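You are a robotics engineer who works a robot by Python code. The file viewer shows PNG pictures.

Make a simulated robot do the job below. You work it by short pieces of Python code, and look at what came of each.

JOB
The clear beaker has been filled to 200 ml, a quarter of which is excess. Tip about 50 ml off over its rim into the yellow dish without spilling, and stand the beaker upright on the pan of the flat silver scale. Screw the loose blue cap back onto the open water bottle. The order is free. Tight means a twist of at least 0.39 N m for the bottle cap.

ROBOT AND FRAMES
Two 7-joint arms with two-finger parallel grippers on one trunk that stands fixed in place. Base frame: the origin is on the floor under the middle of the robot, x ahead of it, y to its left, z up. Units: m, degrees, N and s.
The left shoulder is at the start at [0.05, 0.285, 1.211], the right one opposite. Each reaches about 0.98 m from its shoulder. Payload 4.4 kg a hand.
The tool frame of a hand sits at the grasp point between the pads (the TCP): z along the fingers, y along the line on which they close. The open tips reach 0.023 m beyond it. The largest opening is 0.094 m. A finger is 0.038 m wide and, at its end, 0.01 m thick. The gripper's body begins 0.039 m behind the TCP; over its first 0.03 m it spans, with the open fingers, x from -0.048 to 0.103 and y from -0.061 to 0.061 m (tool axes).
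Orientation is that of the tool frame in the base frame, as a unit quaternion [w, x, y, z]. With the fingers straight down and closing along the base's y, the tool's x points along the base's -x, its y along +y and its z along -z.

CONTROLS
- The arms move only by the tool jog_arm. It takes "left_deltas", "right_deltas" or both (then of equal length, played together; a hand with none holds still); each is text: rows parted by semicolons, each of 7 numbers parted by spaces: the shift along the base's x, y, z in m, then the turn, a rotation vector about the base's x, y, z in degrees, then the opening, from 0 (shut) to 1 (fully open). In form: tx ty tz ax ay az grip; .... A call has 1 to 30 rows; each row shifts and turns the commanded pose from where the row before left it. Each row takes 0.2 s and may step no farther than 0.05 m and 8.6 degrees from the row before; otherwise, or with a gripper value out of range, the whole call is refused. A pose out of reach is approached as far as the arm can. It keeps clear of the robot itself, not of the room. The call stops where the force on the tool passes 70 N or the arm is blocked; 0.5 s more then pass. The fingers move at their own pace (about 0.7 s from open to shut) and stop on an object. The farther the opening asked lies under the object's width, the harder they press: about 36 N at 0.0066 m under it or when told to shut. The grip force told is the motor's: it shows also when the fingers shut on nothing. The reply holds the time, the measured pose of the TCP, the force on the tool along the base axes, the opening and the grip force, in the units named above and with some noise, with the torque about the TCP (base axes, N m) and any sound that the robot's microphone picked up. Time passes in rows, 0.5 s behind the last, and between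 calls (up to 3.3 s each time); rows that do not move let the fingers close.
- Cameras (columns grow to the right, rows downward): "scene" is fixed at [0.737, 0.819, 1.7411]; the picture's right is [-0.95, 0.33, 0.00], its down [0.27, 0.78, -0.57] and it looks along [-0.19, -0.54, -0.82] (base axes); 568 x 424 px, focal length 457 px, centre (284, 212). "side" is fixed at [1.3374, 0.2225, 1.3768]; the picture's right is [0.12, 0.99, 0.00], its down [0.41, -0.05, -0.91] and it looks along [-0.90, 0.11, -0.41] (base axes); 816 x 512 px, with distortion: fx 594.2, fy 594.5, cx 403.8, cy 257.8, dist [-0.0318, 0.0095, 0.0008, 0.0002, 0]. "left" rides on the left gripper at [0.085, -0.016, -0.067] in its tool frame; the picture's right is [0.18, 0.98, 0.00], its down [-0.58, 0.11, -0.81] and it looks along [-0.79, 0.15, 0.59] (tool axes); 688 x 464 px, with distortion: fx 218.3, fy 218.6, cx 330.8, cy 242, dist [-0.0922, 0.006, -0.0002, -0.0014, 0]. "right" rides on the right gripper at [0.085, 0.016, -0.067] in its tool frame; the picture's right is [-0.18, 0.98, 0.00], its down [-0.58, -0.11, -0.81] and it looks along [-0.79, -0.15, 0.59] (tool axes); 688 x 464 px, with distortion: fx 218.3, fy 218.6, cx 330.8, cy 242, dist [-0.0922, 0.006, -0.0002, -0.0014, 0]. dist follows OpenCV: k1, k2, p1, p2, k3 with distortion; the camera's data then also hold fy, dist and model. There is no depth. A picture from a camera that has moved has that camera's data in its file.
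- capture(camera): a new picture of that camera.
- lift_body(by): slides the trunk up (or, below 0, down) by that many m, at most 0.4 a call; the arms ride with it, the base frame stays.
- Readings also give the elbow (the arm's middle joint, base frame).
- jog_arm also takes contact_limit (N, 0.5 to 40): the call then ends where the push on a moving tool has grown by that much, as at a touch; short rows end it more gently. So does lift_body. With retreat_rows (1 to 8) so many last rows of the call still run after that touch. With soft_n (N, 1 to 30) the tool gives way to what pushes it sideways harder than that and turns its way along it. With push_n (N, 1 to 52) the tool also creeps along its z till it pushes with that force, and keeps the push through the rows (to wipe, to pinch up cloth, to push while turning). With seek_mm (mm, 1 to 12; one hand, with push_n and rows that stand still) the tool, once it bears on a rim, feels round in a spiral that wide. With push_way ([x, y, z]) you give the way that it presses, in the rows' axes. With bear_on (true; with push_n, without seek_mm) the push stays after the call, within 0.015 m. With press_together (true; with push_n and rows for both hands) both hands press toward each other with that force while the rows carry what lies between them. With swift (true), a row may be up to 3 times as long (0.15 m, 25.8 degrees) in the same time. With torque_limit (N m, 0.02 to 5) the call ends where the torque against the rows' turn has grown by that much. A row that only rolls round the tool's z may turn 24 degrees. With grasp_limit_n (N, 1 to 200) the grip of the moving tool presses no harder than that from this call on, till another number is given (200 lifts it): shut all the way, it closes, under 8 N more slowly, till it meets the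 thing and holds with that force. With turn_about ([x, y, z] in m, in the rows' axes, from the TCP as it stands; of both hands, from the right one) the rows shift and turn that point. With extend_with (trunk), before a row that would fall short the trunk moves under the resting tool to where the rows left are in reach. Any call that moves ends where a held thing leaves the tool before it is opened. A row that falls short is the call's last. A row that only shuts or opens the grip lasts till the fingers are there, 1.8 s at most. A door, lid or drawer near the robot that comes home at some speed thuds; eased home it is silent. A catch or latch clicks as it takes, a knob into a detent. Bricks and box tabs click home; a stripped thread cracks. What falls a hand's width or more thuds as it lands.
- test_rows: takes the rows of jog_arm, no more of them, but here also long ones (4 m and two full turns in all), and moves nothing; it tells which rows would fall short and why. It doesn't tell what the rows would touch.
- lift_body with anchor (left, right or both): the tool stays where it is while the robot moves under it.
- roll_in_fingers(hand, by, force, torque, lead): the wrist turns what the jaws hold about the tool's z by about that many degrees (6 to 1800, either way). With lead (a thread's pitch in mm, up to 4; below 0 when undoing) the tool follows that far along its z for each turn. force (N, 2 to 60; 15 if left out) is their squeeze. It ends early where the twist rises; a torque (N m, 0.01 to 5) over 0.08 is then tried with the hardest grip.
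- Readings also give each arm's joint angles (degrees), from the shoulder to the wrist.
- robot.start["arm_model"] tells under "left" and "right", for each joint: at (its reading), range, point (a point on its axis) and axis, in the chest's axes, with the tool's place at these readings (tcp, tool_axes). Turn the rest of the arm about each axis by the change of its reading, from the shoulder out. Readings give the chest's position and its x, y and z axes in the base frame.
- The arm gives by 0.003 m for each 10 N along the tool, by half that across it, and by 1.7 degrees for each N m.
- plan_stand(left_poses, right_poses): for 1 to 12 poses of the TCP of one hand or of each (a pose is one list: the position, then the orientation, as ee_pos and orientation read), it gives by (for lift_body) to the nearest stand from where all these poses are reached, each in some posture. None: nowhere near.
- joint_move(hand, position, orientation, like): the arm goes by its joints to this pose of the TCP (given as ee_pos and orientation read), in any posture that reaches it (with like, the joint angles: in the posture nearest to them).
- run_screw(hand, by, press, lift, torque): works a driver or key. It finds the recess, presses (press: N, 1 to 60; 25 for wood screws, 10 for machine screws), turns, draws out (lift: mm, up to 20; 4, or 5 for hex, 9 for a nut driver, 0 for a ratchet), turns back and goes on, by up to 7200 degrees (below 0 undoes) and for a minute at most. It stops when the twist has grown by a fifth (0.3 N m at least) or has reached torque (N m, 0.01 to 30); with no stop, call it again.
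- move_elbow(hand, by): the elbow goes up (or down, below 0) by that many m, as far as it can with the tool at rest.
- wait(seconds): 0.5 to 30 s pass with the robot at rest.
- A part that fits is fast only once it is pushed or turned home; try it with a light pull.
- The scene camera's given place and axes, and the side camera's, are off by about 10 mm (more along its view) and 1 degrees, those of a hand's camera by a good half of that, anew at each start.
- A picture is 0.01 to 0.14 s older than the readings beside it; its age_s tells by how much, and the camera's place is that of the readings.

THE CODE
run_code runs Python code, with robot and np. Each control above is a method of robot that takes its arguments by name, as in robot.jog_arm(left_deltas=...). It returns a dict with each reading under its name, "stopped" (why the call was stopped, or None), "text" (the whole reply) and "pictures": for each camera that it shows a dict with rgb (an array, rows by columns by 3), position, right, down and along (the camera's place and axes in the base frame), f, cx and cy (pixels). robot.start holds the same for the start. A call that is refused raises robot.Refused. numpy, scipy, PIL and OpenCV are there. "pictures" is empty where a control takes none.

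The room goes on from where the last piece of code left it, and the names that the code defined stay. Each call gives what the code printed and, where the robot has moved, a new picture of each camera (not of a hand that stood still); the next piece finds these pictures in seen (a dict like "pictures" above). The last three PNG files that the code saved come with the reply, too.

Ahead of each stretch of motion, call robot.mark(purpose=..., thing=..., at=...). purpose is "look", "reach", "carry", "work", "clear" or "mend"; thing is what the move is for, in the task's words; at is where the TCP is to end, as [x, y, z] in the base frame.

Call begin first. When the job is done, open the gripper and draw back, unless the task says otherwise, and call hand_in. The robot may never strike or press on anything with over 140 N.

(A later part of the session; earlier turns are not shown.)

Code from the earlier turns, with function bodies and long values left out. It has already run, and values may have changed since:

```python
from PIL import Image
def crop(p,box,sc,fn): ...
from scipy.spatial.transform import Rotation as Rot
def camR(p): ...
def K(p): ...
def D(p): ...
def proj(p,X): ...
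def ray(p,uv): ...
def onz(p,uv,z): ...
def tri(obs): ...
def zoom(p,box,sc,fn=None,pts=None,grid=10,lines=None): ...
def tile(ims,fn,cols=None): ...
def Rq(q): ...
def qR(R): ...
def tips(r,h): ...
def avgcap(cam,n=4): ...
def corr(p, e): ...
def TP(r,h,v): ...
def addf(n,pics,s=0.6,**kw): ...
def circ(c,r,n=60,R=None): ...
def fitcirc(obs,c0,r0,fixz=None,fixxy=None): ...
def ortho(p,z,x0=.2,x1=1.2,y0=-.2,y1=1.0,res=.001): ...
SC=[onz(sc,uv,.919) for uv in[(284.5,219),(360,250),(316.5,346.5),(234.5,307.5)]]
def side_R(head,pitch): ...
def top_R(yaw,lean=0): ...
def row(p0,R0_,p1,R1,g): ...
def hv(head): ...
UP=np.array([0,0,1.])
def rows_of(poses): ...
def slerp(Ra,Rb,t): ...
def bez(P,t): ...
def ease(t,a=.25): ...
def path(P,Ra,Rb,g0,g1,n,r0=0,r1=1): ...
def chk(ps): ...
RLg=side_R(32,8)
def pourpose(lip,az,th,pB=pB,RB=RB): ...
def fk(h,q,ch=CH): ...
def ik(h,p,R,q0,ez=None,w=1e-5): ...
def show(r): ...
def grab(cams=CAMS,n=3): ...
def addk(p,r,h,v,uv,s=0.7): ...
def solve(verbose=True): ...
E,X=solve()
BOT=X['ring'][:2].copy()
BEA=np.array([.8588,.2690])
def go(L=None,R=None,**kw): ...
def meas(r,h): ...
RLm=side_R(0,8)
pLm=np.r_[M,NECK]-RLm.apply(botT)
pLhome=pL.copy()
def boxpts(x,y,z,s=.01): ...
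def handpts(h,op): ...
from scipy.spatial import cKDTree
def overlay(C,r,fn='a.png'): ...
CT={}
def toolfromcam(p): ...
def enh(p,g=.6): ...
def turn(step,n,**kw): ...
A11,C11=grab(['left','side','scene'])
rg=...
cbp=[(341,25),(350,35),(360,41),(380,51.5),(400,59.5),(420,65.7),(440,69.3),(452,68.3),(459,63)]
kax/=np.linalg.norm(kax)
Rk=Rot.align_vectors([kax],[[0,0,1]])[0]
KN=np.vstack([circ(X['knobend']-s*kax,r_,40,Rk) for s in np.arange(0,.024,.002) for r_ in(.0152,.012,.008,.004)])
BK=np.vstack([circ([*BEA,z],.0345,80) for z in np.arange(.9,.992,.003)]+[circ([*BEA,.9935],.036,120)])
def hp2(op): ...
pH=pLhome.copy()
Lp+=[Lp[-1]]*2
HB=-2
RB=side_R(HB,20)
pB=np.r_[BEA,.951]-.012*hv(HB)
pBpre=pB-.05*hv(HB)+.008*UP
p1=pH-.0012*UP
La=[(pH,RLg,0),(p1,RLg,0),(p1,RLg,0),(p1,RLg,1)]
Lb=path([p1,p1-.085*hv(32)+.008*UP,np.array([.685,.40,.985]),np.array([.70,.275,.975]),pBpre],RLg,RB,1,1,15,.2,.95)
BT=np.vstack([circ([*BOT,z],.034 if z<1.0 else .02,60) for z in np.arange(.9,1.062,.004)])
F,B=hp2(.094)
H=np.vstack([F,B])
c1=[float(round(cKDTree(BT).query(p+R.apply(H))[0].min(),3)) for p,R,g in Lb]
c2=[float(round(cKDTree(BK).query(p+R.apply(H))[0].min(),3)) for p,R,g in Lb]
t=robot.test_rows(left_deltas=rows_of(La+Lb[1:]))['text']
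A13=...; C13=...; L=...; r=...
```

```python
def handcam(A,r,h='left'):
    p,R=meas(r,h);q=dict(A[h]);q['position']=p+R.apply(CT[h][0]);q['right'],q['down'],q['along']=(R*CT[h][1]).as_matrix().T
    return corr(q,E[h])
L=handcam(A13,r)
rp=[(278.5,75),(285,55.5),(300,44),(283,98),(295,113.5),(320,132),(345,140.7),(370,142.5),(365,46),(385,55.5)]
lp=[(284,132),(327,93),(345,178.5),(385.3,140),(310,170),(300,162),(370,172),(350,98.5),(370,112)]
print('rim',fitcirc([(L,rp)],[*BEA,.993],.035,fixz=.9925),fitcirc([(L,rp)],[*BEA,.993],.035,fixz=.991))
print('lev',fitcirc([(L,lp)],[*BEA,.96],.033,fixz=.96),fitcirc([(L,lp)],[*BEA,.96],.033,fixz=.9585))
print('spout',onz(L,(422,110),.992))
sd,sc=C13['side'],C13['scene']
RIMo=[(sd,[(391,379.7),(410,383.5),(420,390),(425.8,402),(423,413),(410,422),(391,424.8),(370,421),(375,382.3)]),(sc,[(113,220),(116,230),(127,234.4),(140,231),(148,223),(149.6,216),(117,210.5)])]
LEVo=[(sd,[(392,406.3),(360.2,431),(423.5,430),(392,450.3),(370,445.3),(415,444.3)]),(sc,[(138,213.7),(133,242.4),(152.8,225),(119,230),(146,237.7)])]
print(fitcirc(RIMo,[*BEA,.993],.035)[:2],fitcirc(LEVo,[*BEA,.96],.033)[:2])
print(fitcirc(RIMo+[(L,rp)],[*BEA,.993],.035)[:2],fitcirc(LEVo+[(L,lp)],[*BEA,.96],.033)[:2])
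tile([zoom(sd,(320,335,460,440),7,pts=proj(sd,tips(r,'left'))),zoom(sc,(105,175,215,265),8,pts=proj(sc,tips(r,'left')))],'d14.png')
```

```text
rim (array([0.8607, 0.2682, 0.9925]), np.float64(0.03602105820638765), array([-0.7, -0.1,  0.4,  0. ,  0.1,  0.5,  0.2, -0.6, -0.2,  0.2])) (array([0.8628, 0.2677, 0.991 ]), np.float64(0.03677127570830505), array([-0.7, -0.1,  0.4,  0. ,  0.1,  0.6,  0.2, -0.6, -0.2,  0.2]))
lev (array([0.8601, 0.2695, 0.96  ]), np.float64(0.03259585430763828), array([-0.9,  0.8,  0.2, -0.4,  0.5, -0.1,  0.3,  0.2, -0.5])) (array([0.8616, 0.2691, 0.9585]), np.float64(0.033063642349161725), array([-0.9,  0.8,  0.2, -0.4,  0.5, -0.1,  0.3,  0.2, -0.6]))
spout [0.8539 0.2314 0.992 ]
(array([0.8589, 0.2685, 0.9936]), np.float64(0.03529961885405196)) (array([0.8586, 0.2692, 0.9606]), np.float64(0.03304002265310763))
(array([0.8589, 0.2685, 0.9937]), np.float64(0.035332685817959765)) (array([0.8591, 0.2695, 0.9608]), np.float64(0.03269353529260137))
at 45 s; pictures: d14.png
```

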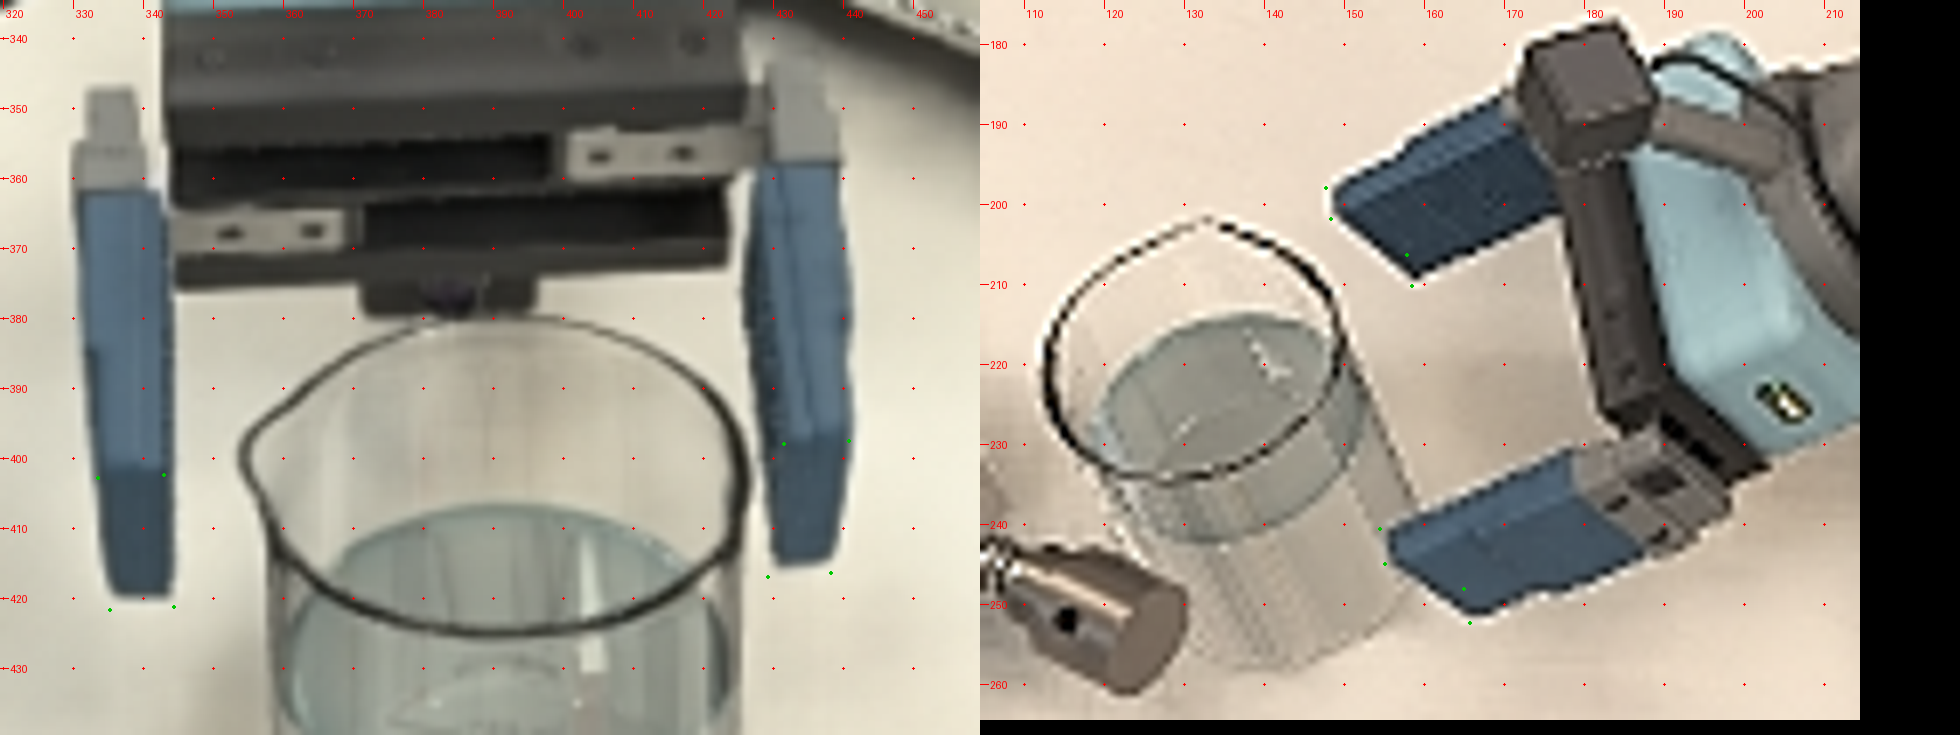

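View /workdir/runs/start0/d14.png

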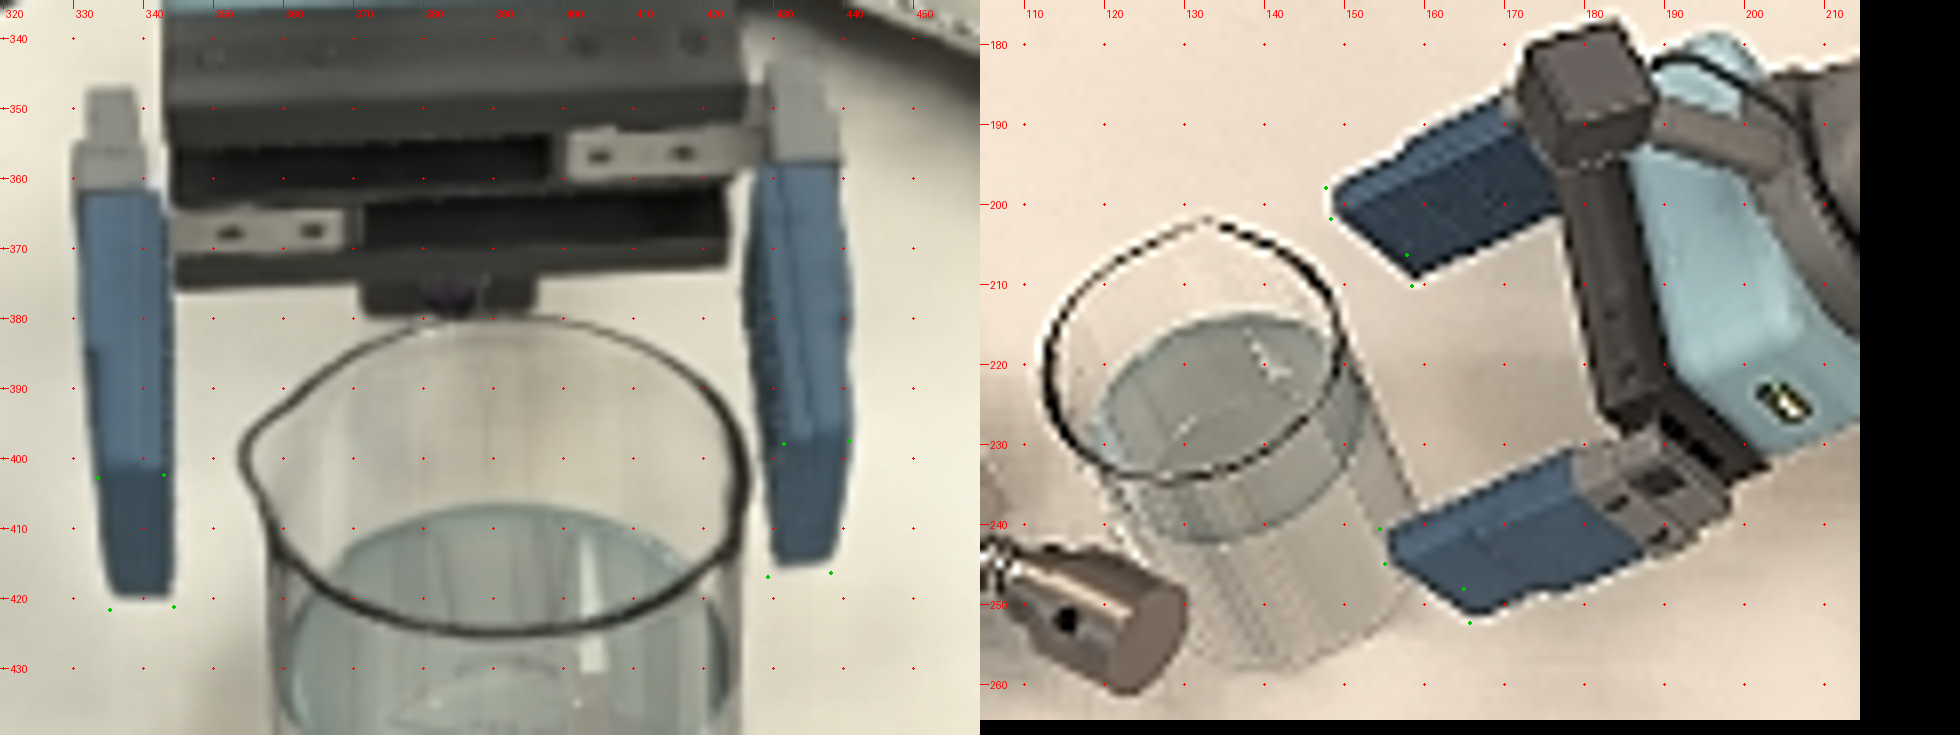

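```python
BEA=np.array([.8591,.2690]);pL=np.array(r['left_ee_pos'])
pB=np.r_[BEA,.951]-.0115*hv(HB)+[0,-.0005,0]
Lp=path([pL,pB-.02*hv(HB),pB],RB,RB,1,.95,7)+[(pB,RB,.8),(pB,RB,0),(pB,RB,0),(pB,RB,0)]
robot.mark(purpose='reach',thing='clear beaker',at=pB.tolist())
r=go(Lp,grasp_limit_n=22);r14=r;print(pB)
A14,C14=grab(['left','side','scene']);L=handcam(A14,r)
zoom(L,(220,70,520,300),4,'d15.png',pts=proj(L,np.vstack([circ([*BEA,.9935],.0353),circ([*BEA,.9606],.0328),circ([*BEA,.902],.034),[X['spout']]])))
```

```text
t: 48.5
left_ee_pos: [0.8476, 0.269, 0.9513]
left_orientation: [0.011, 0.818, -0.015, 0.575]
left_contact_force: [-0.3, -0.4, -0.8]
left_mean force: [-0.18, -0.38, 0.05]
left_wrist_torque: [0.0, -0.03, 0.0]
left_opening: 0.0714
left_finger_force: 21.1
left_joint angles: [83.2, 33.9, -108.8, 74.4, 2.7, -36.6, -77.3]
left_elbow: [0.4059, 0.5047, 1.1642]
right_ee_pos: [0.5607, -0.0306, 1.1886]
right_orientation: [-0.001, 0.783, 0.622, 0.003]
right_contact_force: [0.4, 1.1, 0.4]
right_mean force: [0.08, -0.21, 0.02]
right_wrist_torque: [-0.01, -0.03, 0.0]
right_opening: 0.094
right_finger_force: 0.0
right_joint angles: [100.8, 19.9, -84.5, 94.2, -79.1, 97.9, -1.4]
right_elbow: [0.4436, -0.4056, 1.2887]
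left joints allow a turn about the tool's z of: [130.0, -320.0]
trunk travel left (down, up): [-0.291, 0.273]
chest position: [0.0014, -0.0007, 1.2133]
chest axes: [[1.0, 0.0, 0.0], [0.0, 1.0, 0.0], [0.0, 0.0, 1.0]]
[0.8476 0.2689 0.951 ]
at 49 s; pictures: scene, left, side, d15.png
```

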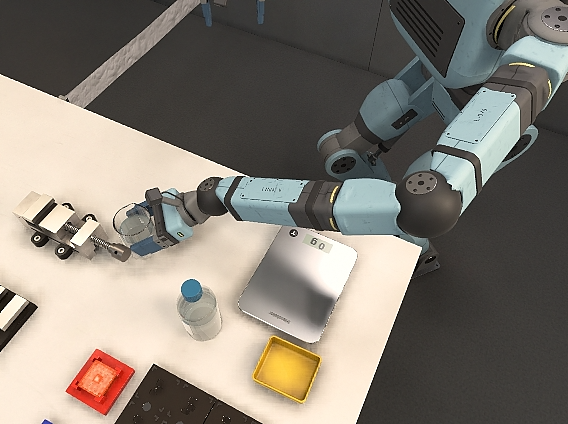

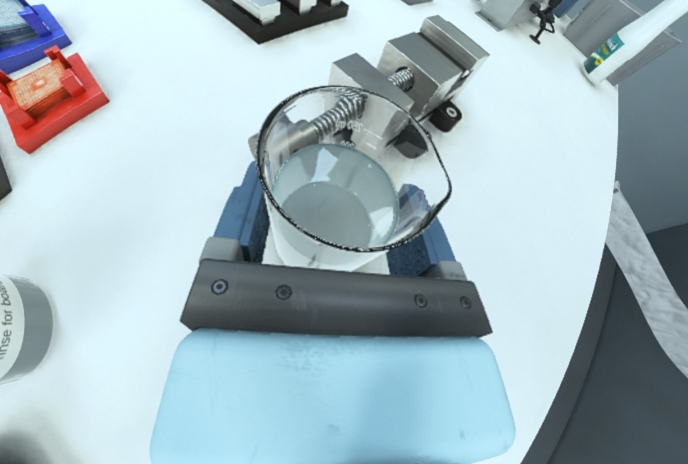

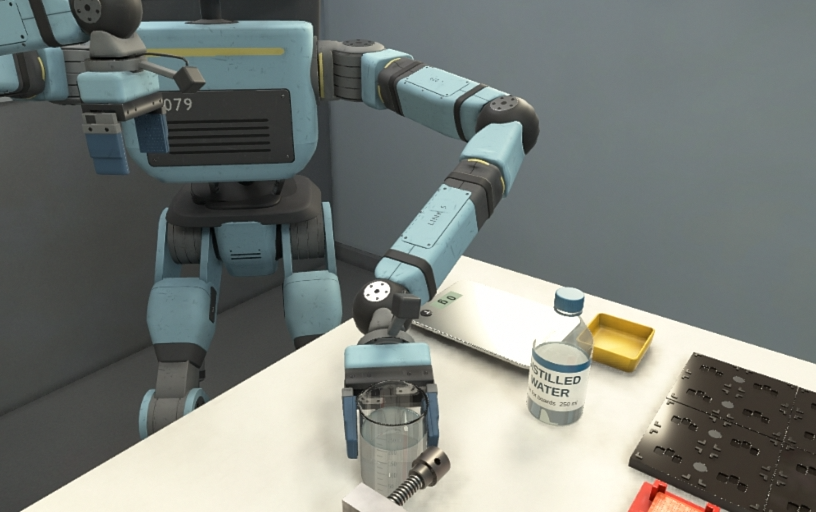

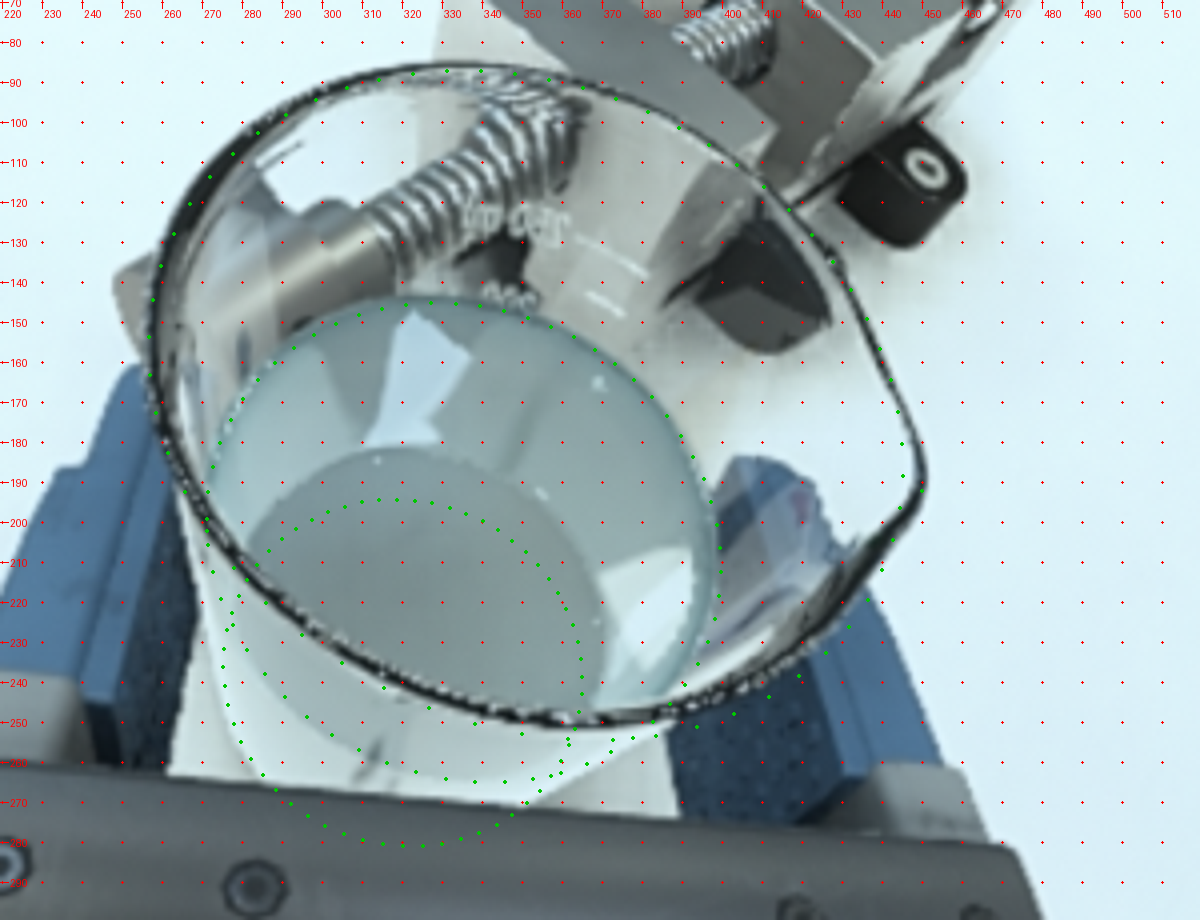

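```python
pL,RL=meas(r,'left')
rp=[(257.3,150),(264,124),(280,103),(300,92),(335,85.5),(370,92),(400,108.5),(262,182),(275,204),(300,228.5),(330,243.5),(365,249.5),(395,245)]
rf=fitcirc([(L,rp)],[*BEA,.993],.035,fixz=.9925);print(rf)
sp=onz(L,(450.7,190),.9915);v=sp-rf[0];print('spout',np.degrees(np.arctan2(v[1],v[0])),np.hypot(*v[:2]))
for uv in[(420,124),(432,143),(440,160),(447,177),(450.5,187),(449.5,194),(444,200),(437,209),(428,222),(415,235)]:
    v=onz(L,uv,.9925)-rf[0];print(round(np.degrees(np.arctan2(v[1],v[0]))),round(1000*np.hypot(*v[:2]),1),end=' | ')
SP=-101.5
Rb0=Rot.from_euler('z',SP,degrees=True);ob0=np.r_[BEA,.900]
toolB=(Rb0.inv().apply(pL-ob0),Rb0.inv()*RL)   # tool in beaker frame
LIP=np.array([.037,0,.0925])
def bR(az,th): return Rot.from_euler('z',az,degrees=True)*Rot.from_euler('y',th,degrees=True)
def tool_at(o,R): return o+R.apply(toolB[0]),R*toolB[1]
def tool_lip(lip,az,th): R=bR(az,th);return tool_at(lip-R.apply(LIP),R)
def beaker_of(p,R): Rb=R*toolB[1].inv();return p-Rb.apply(toolB[0]),Rb
DQ=np.array([X[k] for k in('dA','dB','dC','dD')]);DISH=DQ.mean(0);print('\ndish',DISH)
def quad(Q,z,n=60): 
    s,t=[a.ravel()[:,None] for a in np.meshgrid(np.linspace(0,1,n),np.linspace(0,1,n))];P=(Q[0]*(1-s)+Q[1]*s)*(1-t)+(Q[3]*(1-s)+Q[2]*s)*t;P[:,2]=z;return P
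DQ2=DISH+(DQ-DISH)*1.04
OB={'scale':cKDTree(quad(np.array(SC),.919)),'dish':cKDTree(np.vstack([np.linspace(DQ2[i],DQ2[(i+1)%4],50) for i in range(4)])),'bottle':cKDTree(BT),'knob':cKDTree(KN)}
F,B=hp2(.0714);u=np.random.RandomState(0).randn(600,3);u/=np.linalg.norm(u,axis=1)[:,None]
HELD=np.vstack([F,B,u*.04+[0,0,-.162],boxpts((.075,.115),(-.031,0),(-.1,-.054)),RL.inv().apply(np.vstack([circ([*BEA,z],.036,60) for z in np.arange(.9,.995,.004)])-pL)])
def clear(p,R):
    P=p+R.apply(HELD);d={k:round(float(t.query(P)[0].min()),3) for k,t in OB.items()};d['table']=round(float(P[:,2].min()-.9),3);return d
AZ=-56
def lipz(th): return .9+.014+.0925*np.cos(np.radians(th))+.03*max(0,1-th/35)
def lipat(th): return np.r_[(DISH-.013*hv(AZ))[:2],lipz(th)]
for th in(0,15,30,40,45,50,55,60):
    p,R=tool_lip(lipat(th),AZ,th);q,e=ik('left',p,R,r['left_joint angles'],1.15);print(th,lipat(th),p,clear(p,R),np.round(q),fk('left',q)[2][5])
```

```text
(array([0.8611, 0.2694, 0.9925]), np.float64(0.03538470091461423), array([-0.3, -0.2,  0.2, -0. ,  0.2,  0.2, -0.3,  0.1, -0. ,  0.1,  0.1,  0. , -0. ]))
spout -101.750269984488 0.04011287263774875
-53 36.4 | -69 35.6 | -83 36.0 | -95 37.8 | -101 39.2 | -106 38.9 | -112 37.0 | -120 35.5 | -132 35.2 | -145 35.4 | 
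dish [0.6582 0.6087 0.9242]
0 [0.651  0.6195 1.0365] [0.6222 0.642  0.9953] {'scale': 0.042, 'dish': 0.019, 'bottle': 0.144, 'knob': 0.373, 'table': 0.044} [ 58.  76. -75. 101.   5. -66. -83.] [0.5114 0.5373 1.0502]
15 [0.651  0.6195 1.0205] [0.6169 0.6498 0.9897] {'scale': 0.041, 'dish': 0.008, 'bottle': 0.148, 'knob': 0.377, 'table': 0.031} [ 60.  75. -79. 101.   2. -71. -94.] [0.5136 0.5341 1.0363]
30 [0.651  0.6195 0.9984] [0.6133 0.6552 0.9801] {'scale': 0.024, 'dish': 0.005, 'bottle': 0.149, 'knob': 0.372, 'table': 0.019} [  63.   74.  -85.   99.   -3.  -76. -103.] [0.516  0.5306 1.0152]
40 [0.651  0.6195 0.9849] [0.612  0.6572 0.9756] {'scale': 0.015, 'dish': 0.005, 'bottle': 0.148, 'knob': 0.37, 'table': 0.015} [  65.   73.  -89.   98.   -6.  -78. -110.] [0.5176 0.5281 1.0017]
45 [0.651  0.6195 0.9794] [0.6116 0.6577 0.9748] {'scale': 0.014, 'dish': 0.003, 'bottle': 0.14, 'knob': 0.363, 'table': 0.015} [  66.   72.  -90.   98.   -7.  -80. -113.] [0.5184 0.5269 0.9961]
50 [0.651  0.6195 0.9735] [0.6115 0.6579 0.9736] {'scale': 0.013, 'dish': 0.0, 'bottle': 0.132, 'knob': 0.353, 'table': 0.015} [  66.   72.  -92.   97.   -9.  -81. -117.] [0.5192 0.5257 0.9898]
55 [0.651  0.6195 0.9671] [0.6116 0.6577 0.9719] {'scale': 0.01, 'dish': 0.001, 'bottle': 0.122, 'knob': 0.343, 'table': 0.015} [  67.   71.  -94.   97.  -10.  -82. -120.] [0.52   0.5245 0.983 ]
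60 [0.651  0.6195 0.9603] [0.612  0.6572 0.9697] {'scale': 0.007, 'dish': 0.0, 'bottle': 0.113, 'knob': 0.334, 'table': 0.014} [  68.   71.  -96.   96.  -12.  -84. -123.] [0.5208 0.5234 0.9757]
at 49 s; pictures: none, as the robot has not moved
```

```python
LIP=np.array([.0385,0,.0925])
def lipz(th): return np.interp(th,[0,15,30,40,45,50,55,60,65],[1.052,1.035,1.012,.997,.991,.986,.982,.979,.977])
for th in(0,15,30,40,45,50,55,60): print(th,clear(*tool_lip(lipat(th),AZ,th)))
from scipy.interpolate import CubicSpline
from scipy.ndimage import gaussian_filter1d
TH0=32
pE,RE=tool_lip(lipat(TH0),AZ,TH0)
ctrl=[pL,pL+[-.012,-.008,.035],pL+[-.07,0,.06],np.array([.66,.30,1.015]),np.array([.615,.44,1.015]),np.array([.615,.58,1.015]),pE+[0,-.005,.01],pE]
ts=np.linspace(0,1,400);PP=np.array([bez(ctrl,t) for t in ts]);sl=np.r_[0,np.cumsum(np.linalg.norm(np.diff(PP,axis=0),axis=1))];print('len',sl[-1])
def sm(t): t=np.clip(t,0,1);return t*t*(3-2*t)
N=27;Lp=[]
for i in range(N+1):
    t=i/N;s=sl[-1]*(t-np.sin(2*np.pi*t)/(2*np.pi)*.85);p=np.array([np.interp(s,sl,PP[:,k]) for k in range(3)])
    Lp.append((p,bR(SP+(AZ-SP)*sm((t-.15)/.65),TH0*ease((t-.66)/.34,.3))*toolB[1],0))
for p,R,g in Lp[::2]+[Lp[-1]]: print(p,clear(p,R))
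Lt=[(*tool_lip(lipat(th),AZ,th),0) for th in(45,58)]
print(chk(Lp),robot.test_rows(left_deltas=rows_of(Lp+Lt))['text'])
acc=np.linalg.norm(np.diff([a[0] for a in Lp],2,axis=0),axis=1).max()/.04;print('acc',acc)
```

```text
0 {'scale': 0.053, 'dish': 0.035, 'bottle': 0.145, 'knob': 0.376, 'table': 0.06}
15 {'scale': 0.055, 'dish': 0.023, 'bottle': 0.151, 'knob': 0.381, 'table': 0.046}
30 {'scale': 0.039, 'dish': 0.014, 'bottle': 0.15, 'knob': 0.375, 'table': 0.033}
40 {'scale': 0.027, 'dish': 0.017, 'bottle': 0.15, 'knob': 0.372, 'table': 0.028}
45 {'scale': 0.025, 'dish': 0.014, 'bottle': 0.142, 'knob': 0.368, 'table': 0.027}
50 {'scale': 0.024, 'dish': 0.012, 'bottle': 0.134, 'knob': 0.358, 'table': 0.028}
55 {'scale': 0.024, 'dish': 0.012, 'bottle': 0.128, 'knob': 0.349, 'table': 0.031}
60 {'scale': 0.024, 'dish': 0.014, 'bottle': 0.121, 'knob': 0.34, 'table': 0.034}
len 0.5197937478606158
[0.8476 0.269  0.9513] {'scale': 0.11, 'dish': 0.239, 'bottle': 0.122, 'knob': 0.001, 'table': 0.0}
[0.8448 0.2678 0.9575] {'scale': 0.112, 'dish': 0.24, 'bottle': 0.123, 'knob': 0.003, 'table': 0.006}
[0.8362 0.2669 0.968 ] {'scale': 0.115, 'dish': 0.24, 'bottle': 0.124, 'knob': 0.01, 'table': 0.017}
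[0.8149 0.2697 0.9819] {'scale': 0.115, 'dish': 0.238, 'bottle': 0.123, 'knob': 0.025, 'table': 0.031}
[0.7791 0.2828 0.9948] {'scale': 0.107, 'dish': 0.23, 'bottle': 0.111, 'knob': 0.054, 'table': 0.044}
[0.7344 0.3125 1.0043] {'scale': 0.086, 'dish': 0.202, 'bottle': 0.085, 'knob': 0.098, 'table': 0.053}
[0.6907 0.3609 1.0098] {'scale': 0.048, 'dish': 0.151, 'bottle': 0.067, 'knob': 0.153, 'table': 0.059}
[0.6564 0.4225 1.012 ] {'scale': 0.042, 'dish': 0.089, 'bottle': 0.053, 'knob': 0.211, 'table': 0.061}
[0.634  0.4877 1.0116] {'scale': 0.041, 'dish': 0.041, 'bottle': 0.067, 'knob': 0.261, 'table': 0.06}
[0.6215 0.5471 1.0096] {'scale': 0.039, 'dish': 0.034, 'bottle': 0.087, 'knob': 0.308, 'table': 0.058}
[0.6157 0.5944 1.0063] {'scale': 0.034, 'dish': 0.028, 'bottle': 0.118, 'knob': 0.345, 'table': 0.053}
[0.6134 0.627  1.0025] {'scale': 0.037, 'dish': 0.024, 'bottle': 0.137, 'knob': 0.366, 'table': 0.045}
[0.6126 0.6457 0.9987] {'scale': 0.048, 'dish': 0.014, 'bottle': 0.147, 'knob': 0.372, 'table': 0.038}
[0.6123 0.6546 0.9953] {'scale': 0.038, 'dish': 0.014, 'bottle': 0.15, 'knob': 0.374, 'table': 0.034}
[0.6123 0.6568 0.9932] {'scale': 0.036, 'dish': 0.015, 'bottle': 0.15, 'knob': 0.374, 'table': 0.032}
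(np.float64(0.03556439343712959), np.float64(4.982208151909778)) every row is in reach
acc 0.12411345626193053
at 49 s; pictures: scene, side
```

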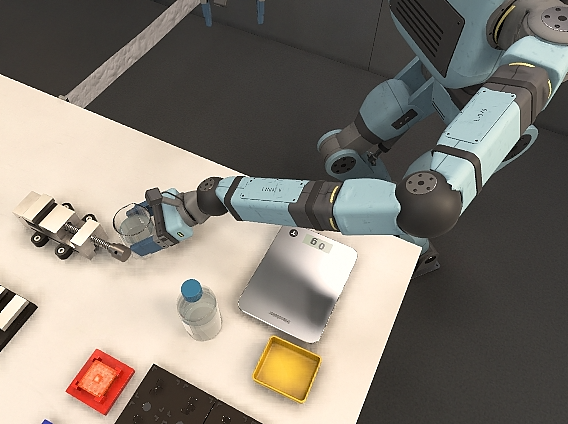

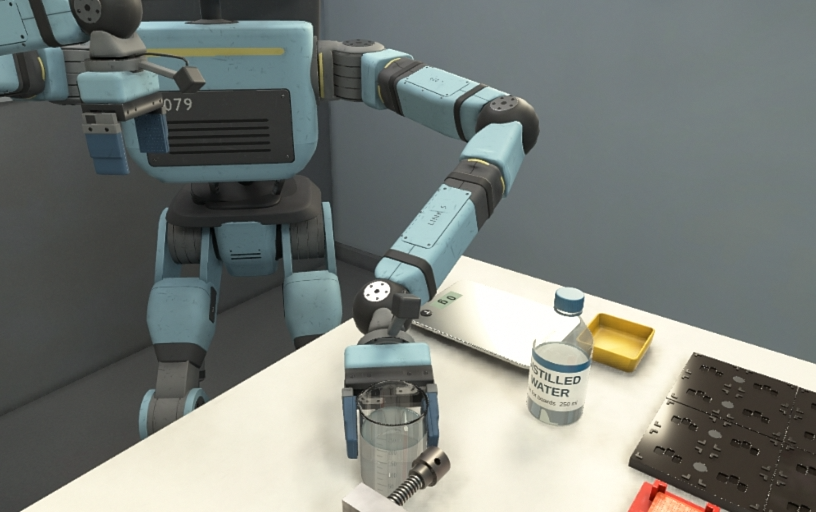

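```python
robot.mark(purpose='carry',thing='clear beaker',at=pE.tolist())
r=go(Lp+[Lp[-1]]*2);r15=r
# hand camera fixed in the beaker's frame, from the picture at the grasp
Lg=handcam(A14,r14);og=np.r_[rf[0][:2],.900]
LB=dict(Lg);LB['position']=Rb0.inv().apply(Lg['position']-og)
for k in('right','down','along'): LB[k]=Rb0.inv().apply(Lg[k])
def surf(V,th,n=60):
    a=np.linspace(0,2*np.pi,n,endpoint=False);x=.0328*np.cos(a);z=.0597+(V-200)*.000296+x*np.tan(np.radians(th))
    return np.c_[x,.0328*np.sin(a),z][(z<.094)&(z>.001)]
def look(r,fn,Vs=(200,)):
    A,C=grab(['left','side','scene'],2);o_,R=beaker_of(*meas(r,'left'));z=R.apply(UP);th=np.degrees(np.arccos(z[2]));lip=o_+R.apply(LIP)
    print('tilt',th,'az',np.degrees(np.arctan2(z[1],z[0])),'lip',lip)
    q=dict(LB);q['rgb']=A['left']['rgb']
    drop=[np.r_[lip[:2],zz] for zz in np.linspace(.903,lip[2],8)]
    ims=[zoom(q,(240,70,560,330),3.5,pts=proj(q,np.vstack([surf(V,th) for V in Vs]+[circ([0,0,.0925],.0354,24)])),grid=20),zoom(C['side'],(560,240,710,385),5,pts=proj(C['side'],drop),grid=20),zoom(C['scene'],(235,310,365,424),6,pts=proj(C['scene'],drop),grid=20)]
    T=Image.new('RGB',(ims[0].width+780,max(ims[0].height,ims[1].height+ims[2].height)));T.paste(ims[0],(0,0));T.paste(ims[1],(ims[0].width,0));T.paste(ims[2],(ims[0].width,ims[1].height));T.save(fn)
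    return A,C,th
A15,C15,th15=look(r,'e1.png')
```

```text
t: 54.4
left_ee_pos: [0.6117, 0.658, 0.9924]
left_orientation: [-0.425, 0.765, 0.136, 0.465]
left_contact_force: [-0.3, -0.3, -2.2]
left_mean force: [0.13, -0.07, -3.35]
left_wrist_torque: [-0.06, 0.0, 0.01]
left_opening: 0.0714
left_finger_force: 21.0
left_joint angles: [91.0, 73.1, -117.4, 99.9, 2.1, -76.1, -98.2]
left_elbow: [0.1895, 0.6776, 1.2023]
right_ee_pos: [0.5624, -0.0301, 1.1896]
right_orientation: [-0.001, 0.783, 0.622, 0.003]
right_contact_force: [0.2, 0.1, 0.0]
right_mean force: [-0.24, -0.06, -0.12]
right_wrist_torque: [-0.01, -0.05, -0.03]
right_opening: 0.094
right_finger_force: 0.1
right_joint angles: [100.9, 19.8, -84.3, 94.1, -79.0, 98.1, -1.4]
right_elbow: [0.4436, -0.4096, 1.2896]
left joints allow a turn about the tool's z of: [80.0, -280.0]
trunk travel left (down, up): [-0.291, 0.273]
chest position: [-0.0002, 0.0001, 1.2094]
chest axes: [[1.0, 0.0, -0.0003], [0.0, 1.0, -0.0003], [0.0003, 0.0003, 1.0]]
tilt 32.07314757384777 az -55.821392397915176 lip [0.6505 0.6208 1.0081]
at 55 s; pictures: scene, left, side, e1.png
```

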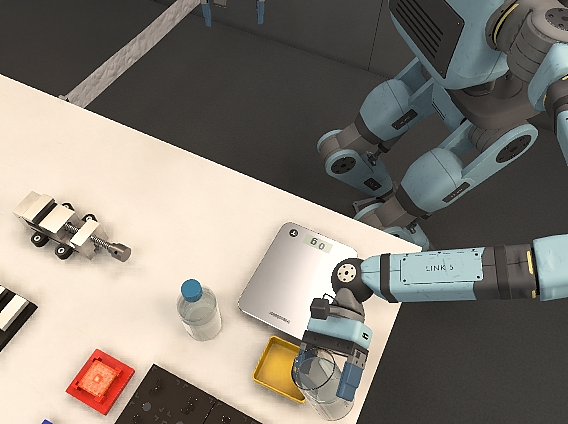

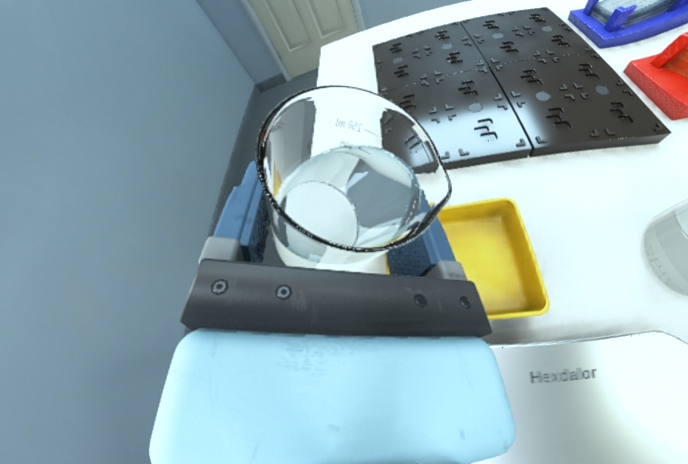

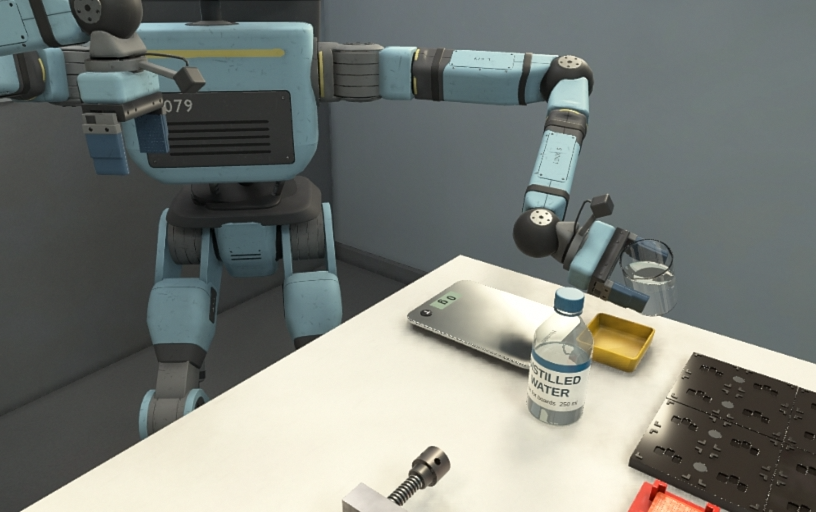

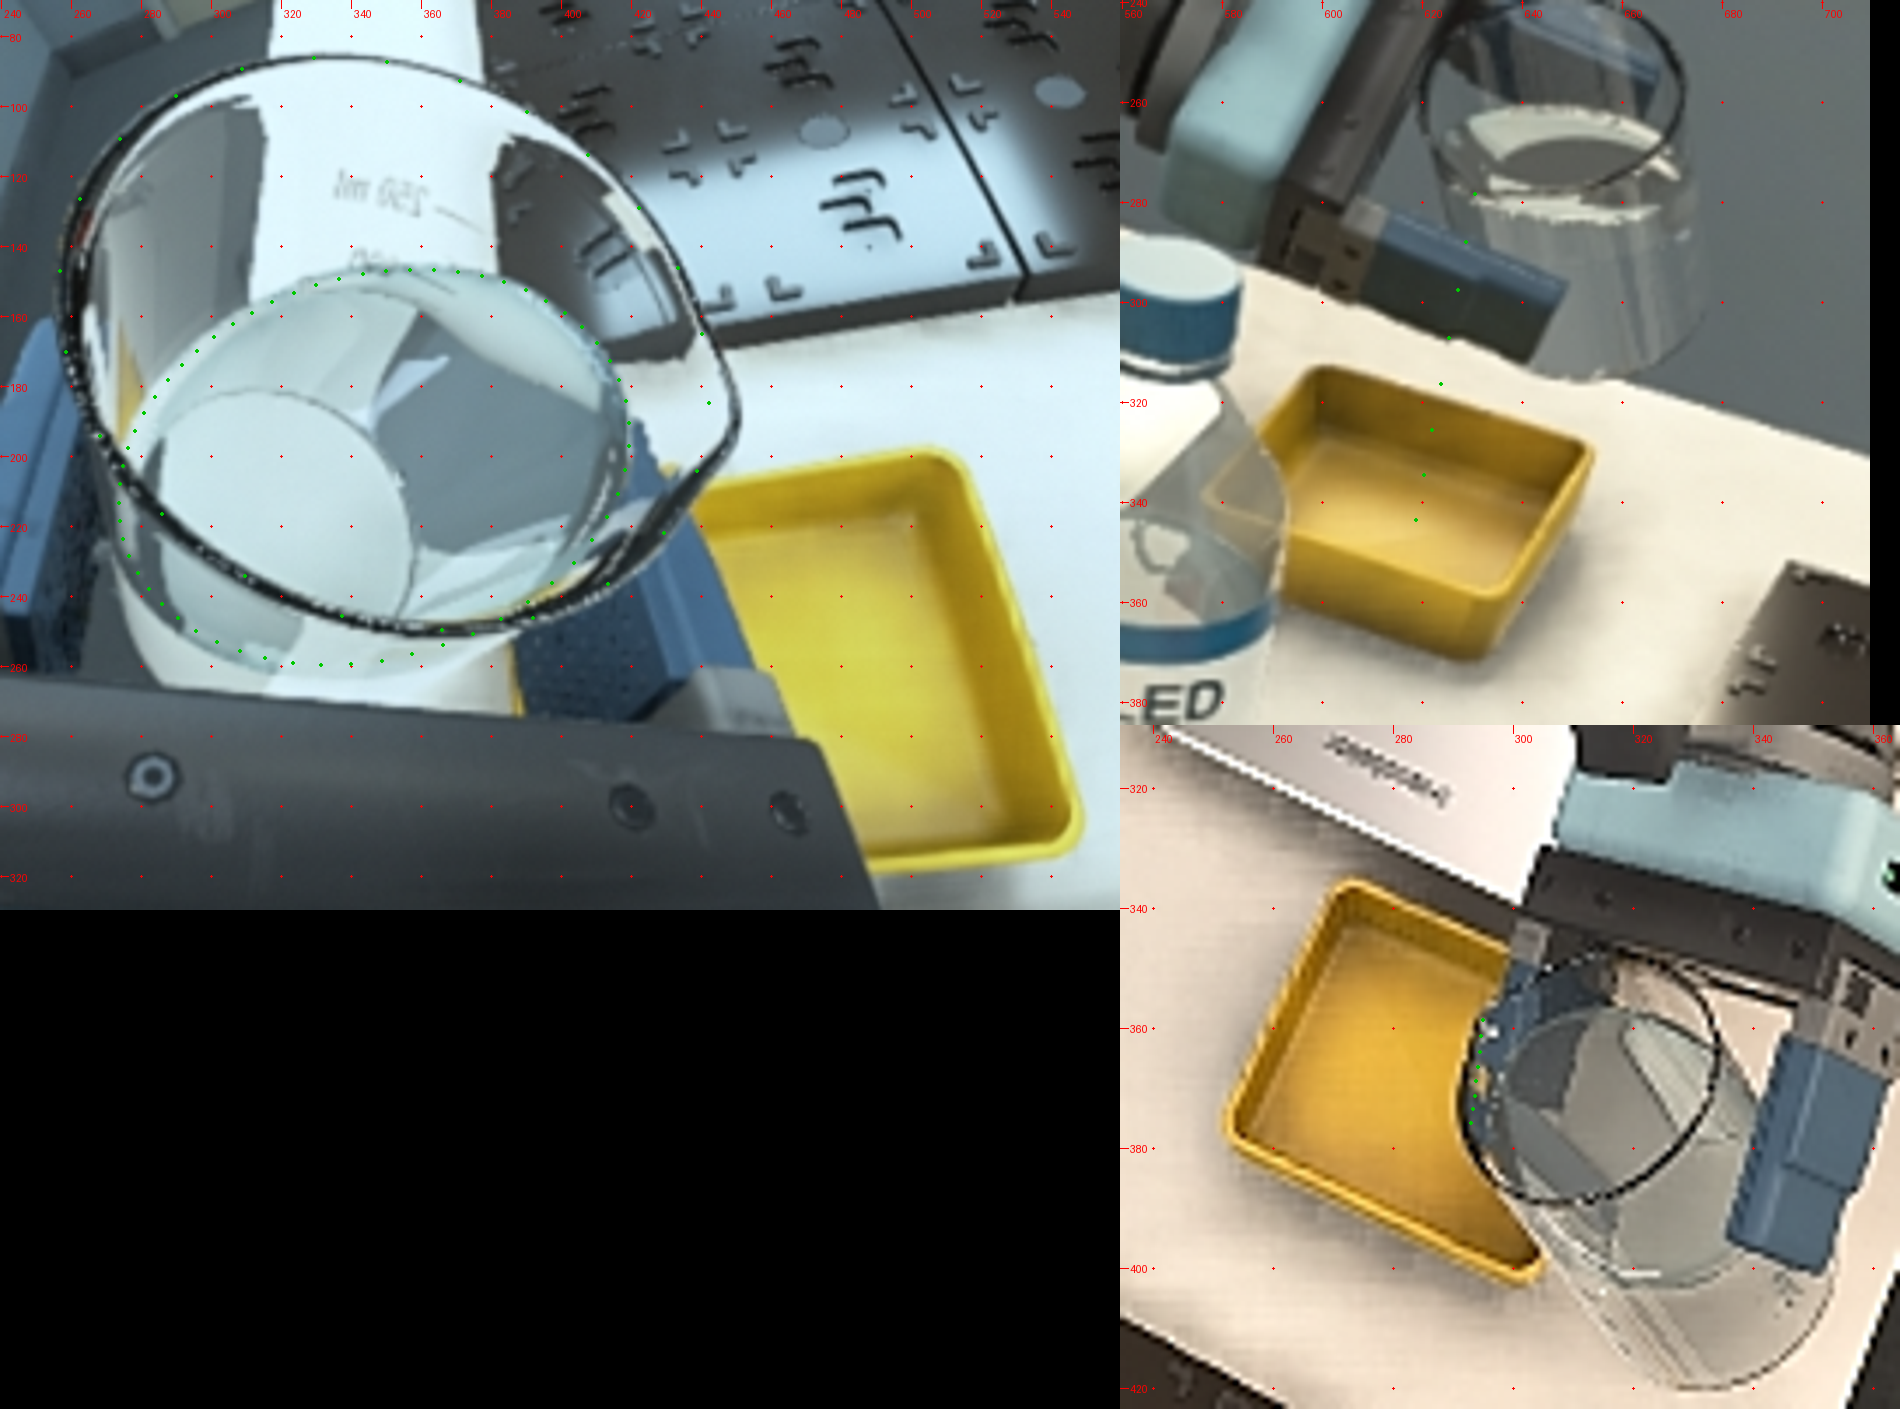

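```python
def tiltrows(ths): return [(*tool_lip(lipat(t),AZ,t),0) for t in ths]
ths=[32,34,37,39.5,41.2,42.5,43.6,44.6,45.5,46.4,47.2,48,48.5]+[48.5]*6
Lp=tiltrows(ths)
robot.mark(purpose='work',thing='clear beaker',at=Lp[-1][0].tolist())
r=go(Lp);r16=r
A16,C16,th16=look(r,'e2.png',(200,175,150))
```

```text
t: 58.5
left_ee_pos: [0.6114, 0.6604, 0.986]
left_orientation: [-0.52, 0.745, 0.045, 0.416]
left_contact_force: [0.8, -1.0, -2.6]
left_mean force: [0.13, 0.4, -2.84]
left_wrist_torque: [-0.02, 0.01, -0.01]
left_opening: 0.0714
left_finger_force: 21.5
left_joint angles: [91.3, 70.8, -121.3, 98.3, -1.9, -81.1, -108.7]
left_elbow: [0.2028, 0.6784, 1.2046]
right_ee_pos: [0.5623, -0.03, 1.1896]
right_orientation: [-0.001, 0.783, 0.622, 0.003]
right_contact_force: [0.1, 0.0, 0.5]
right_mean force: [-0.07, 0.0, -0.38]
right_wrist_torque: [0.02, -0.01, 0.0]
right_opening: 0.094
right_finger_force: 0.0
right_joint angles: [100.8, 19.9, -84.4, 94.2, -79.1, 98.0, -1.4]
right_elbow: [0.4437, -0.4082, 1.2939]
left joints allow a turn about the tool's z of: [70.0, -290.0]
trunk travel left (down, up): [-0.291, 0.273]
chest position: [-0.0004, -0.0, 1.2116]
chest axes: [[1.0, 0.0, -0.0003], [0.0, 1.0, -0.0003], [0.0003, 0.0003, 1.0]]
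tilt 48.32980737854316 az -55.96544660453102 lip [0.6513 0.6212 0.9863]
at 59 s; pictures: scene, left, side, e2.png
```

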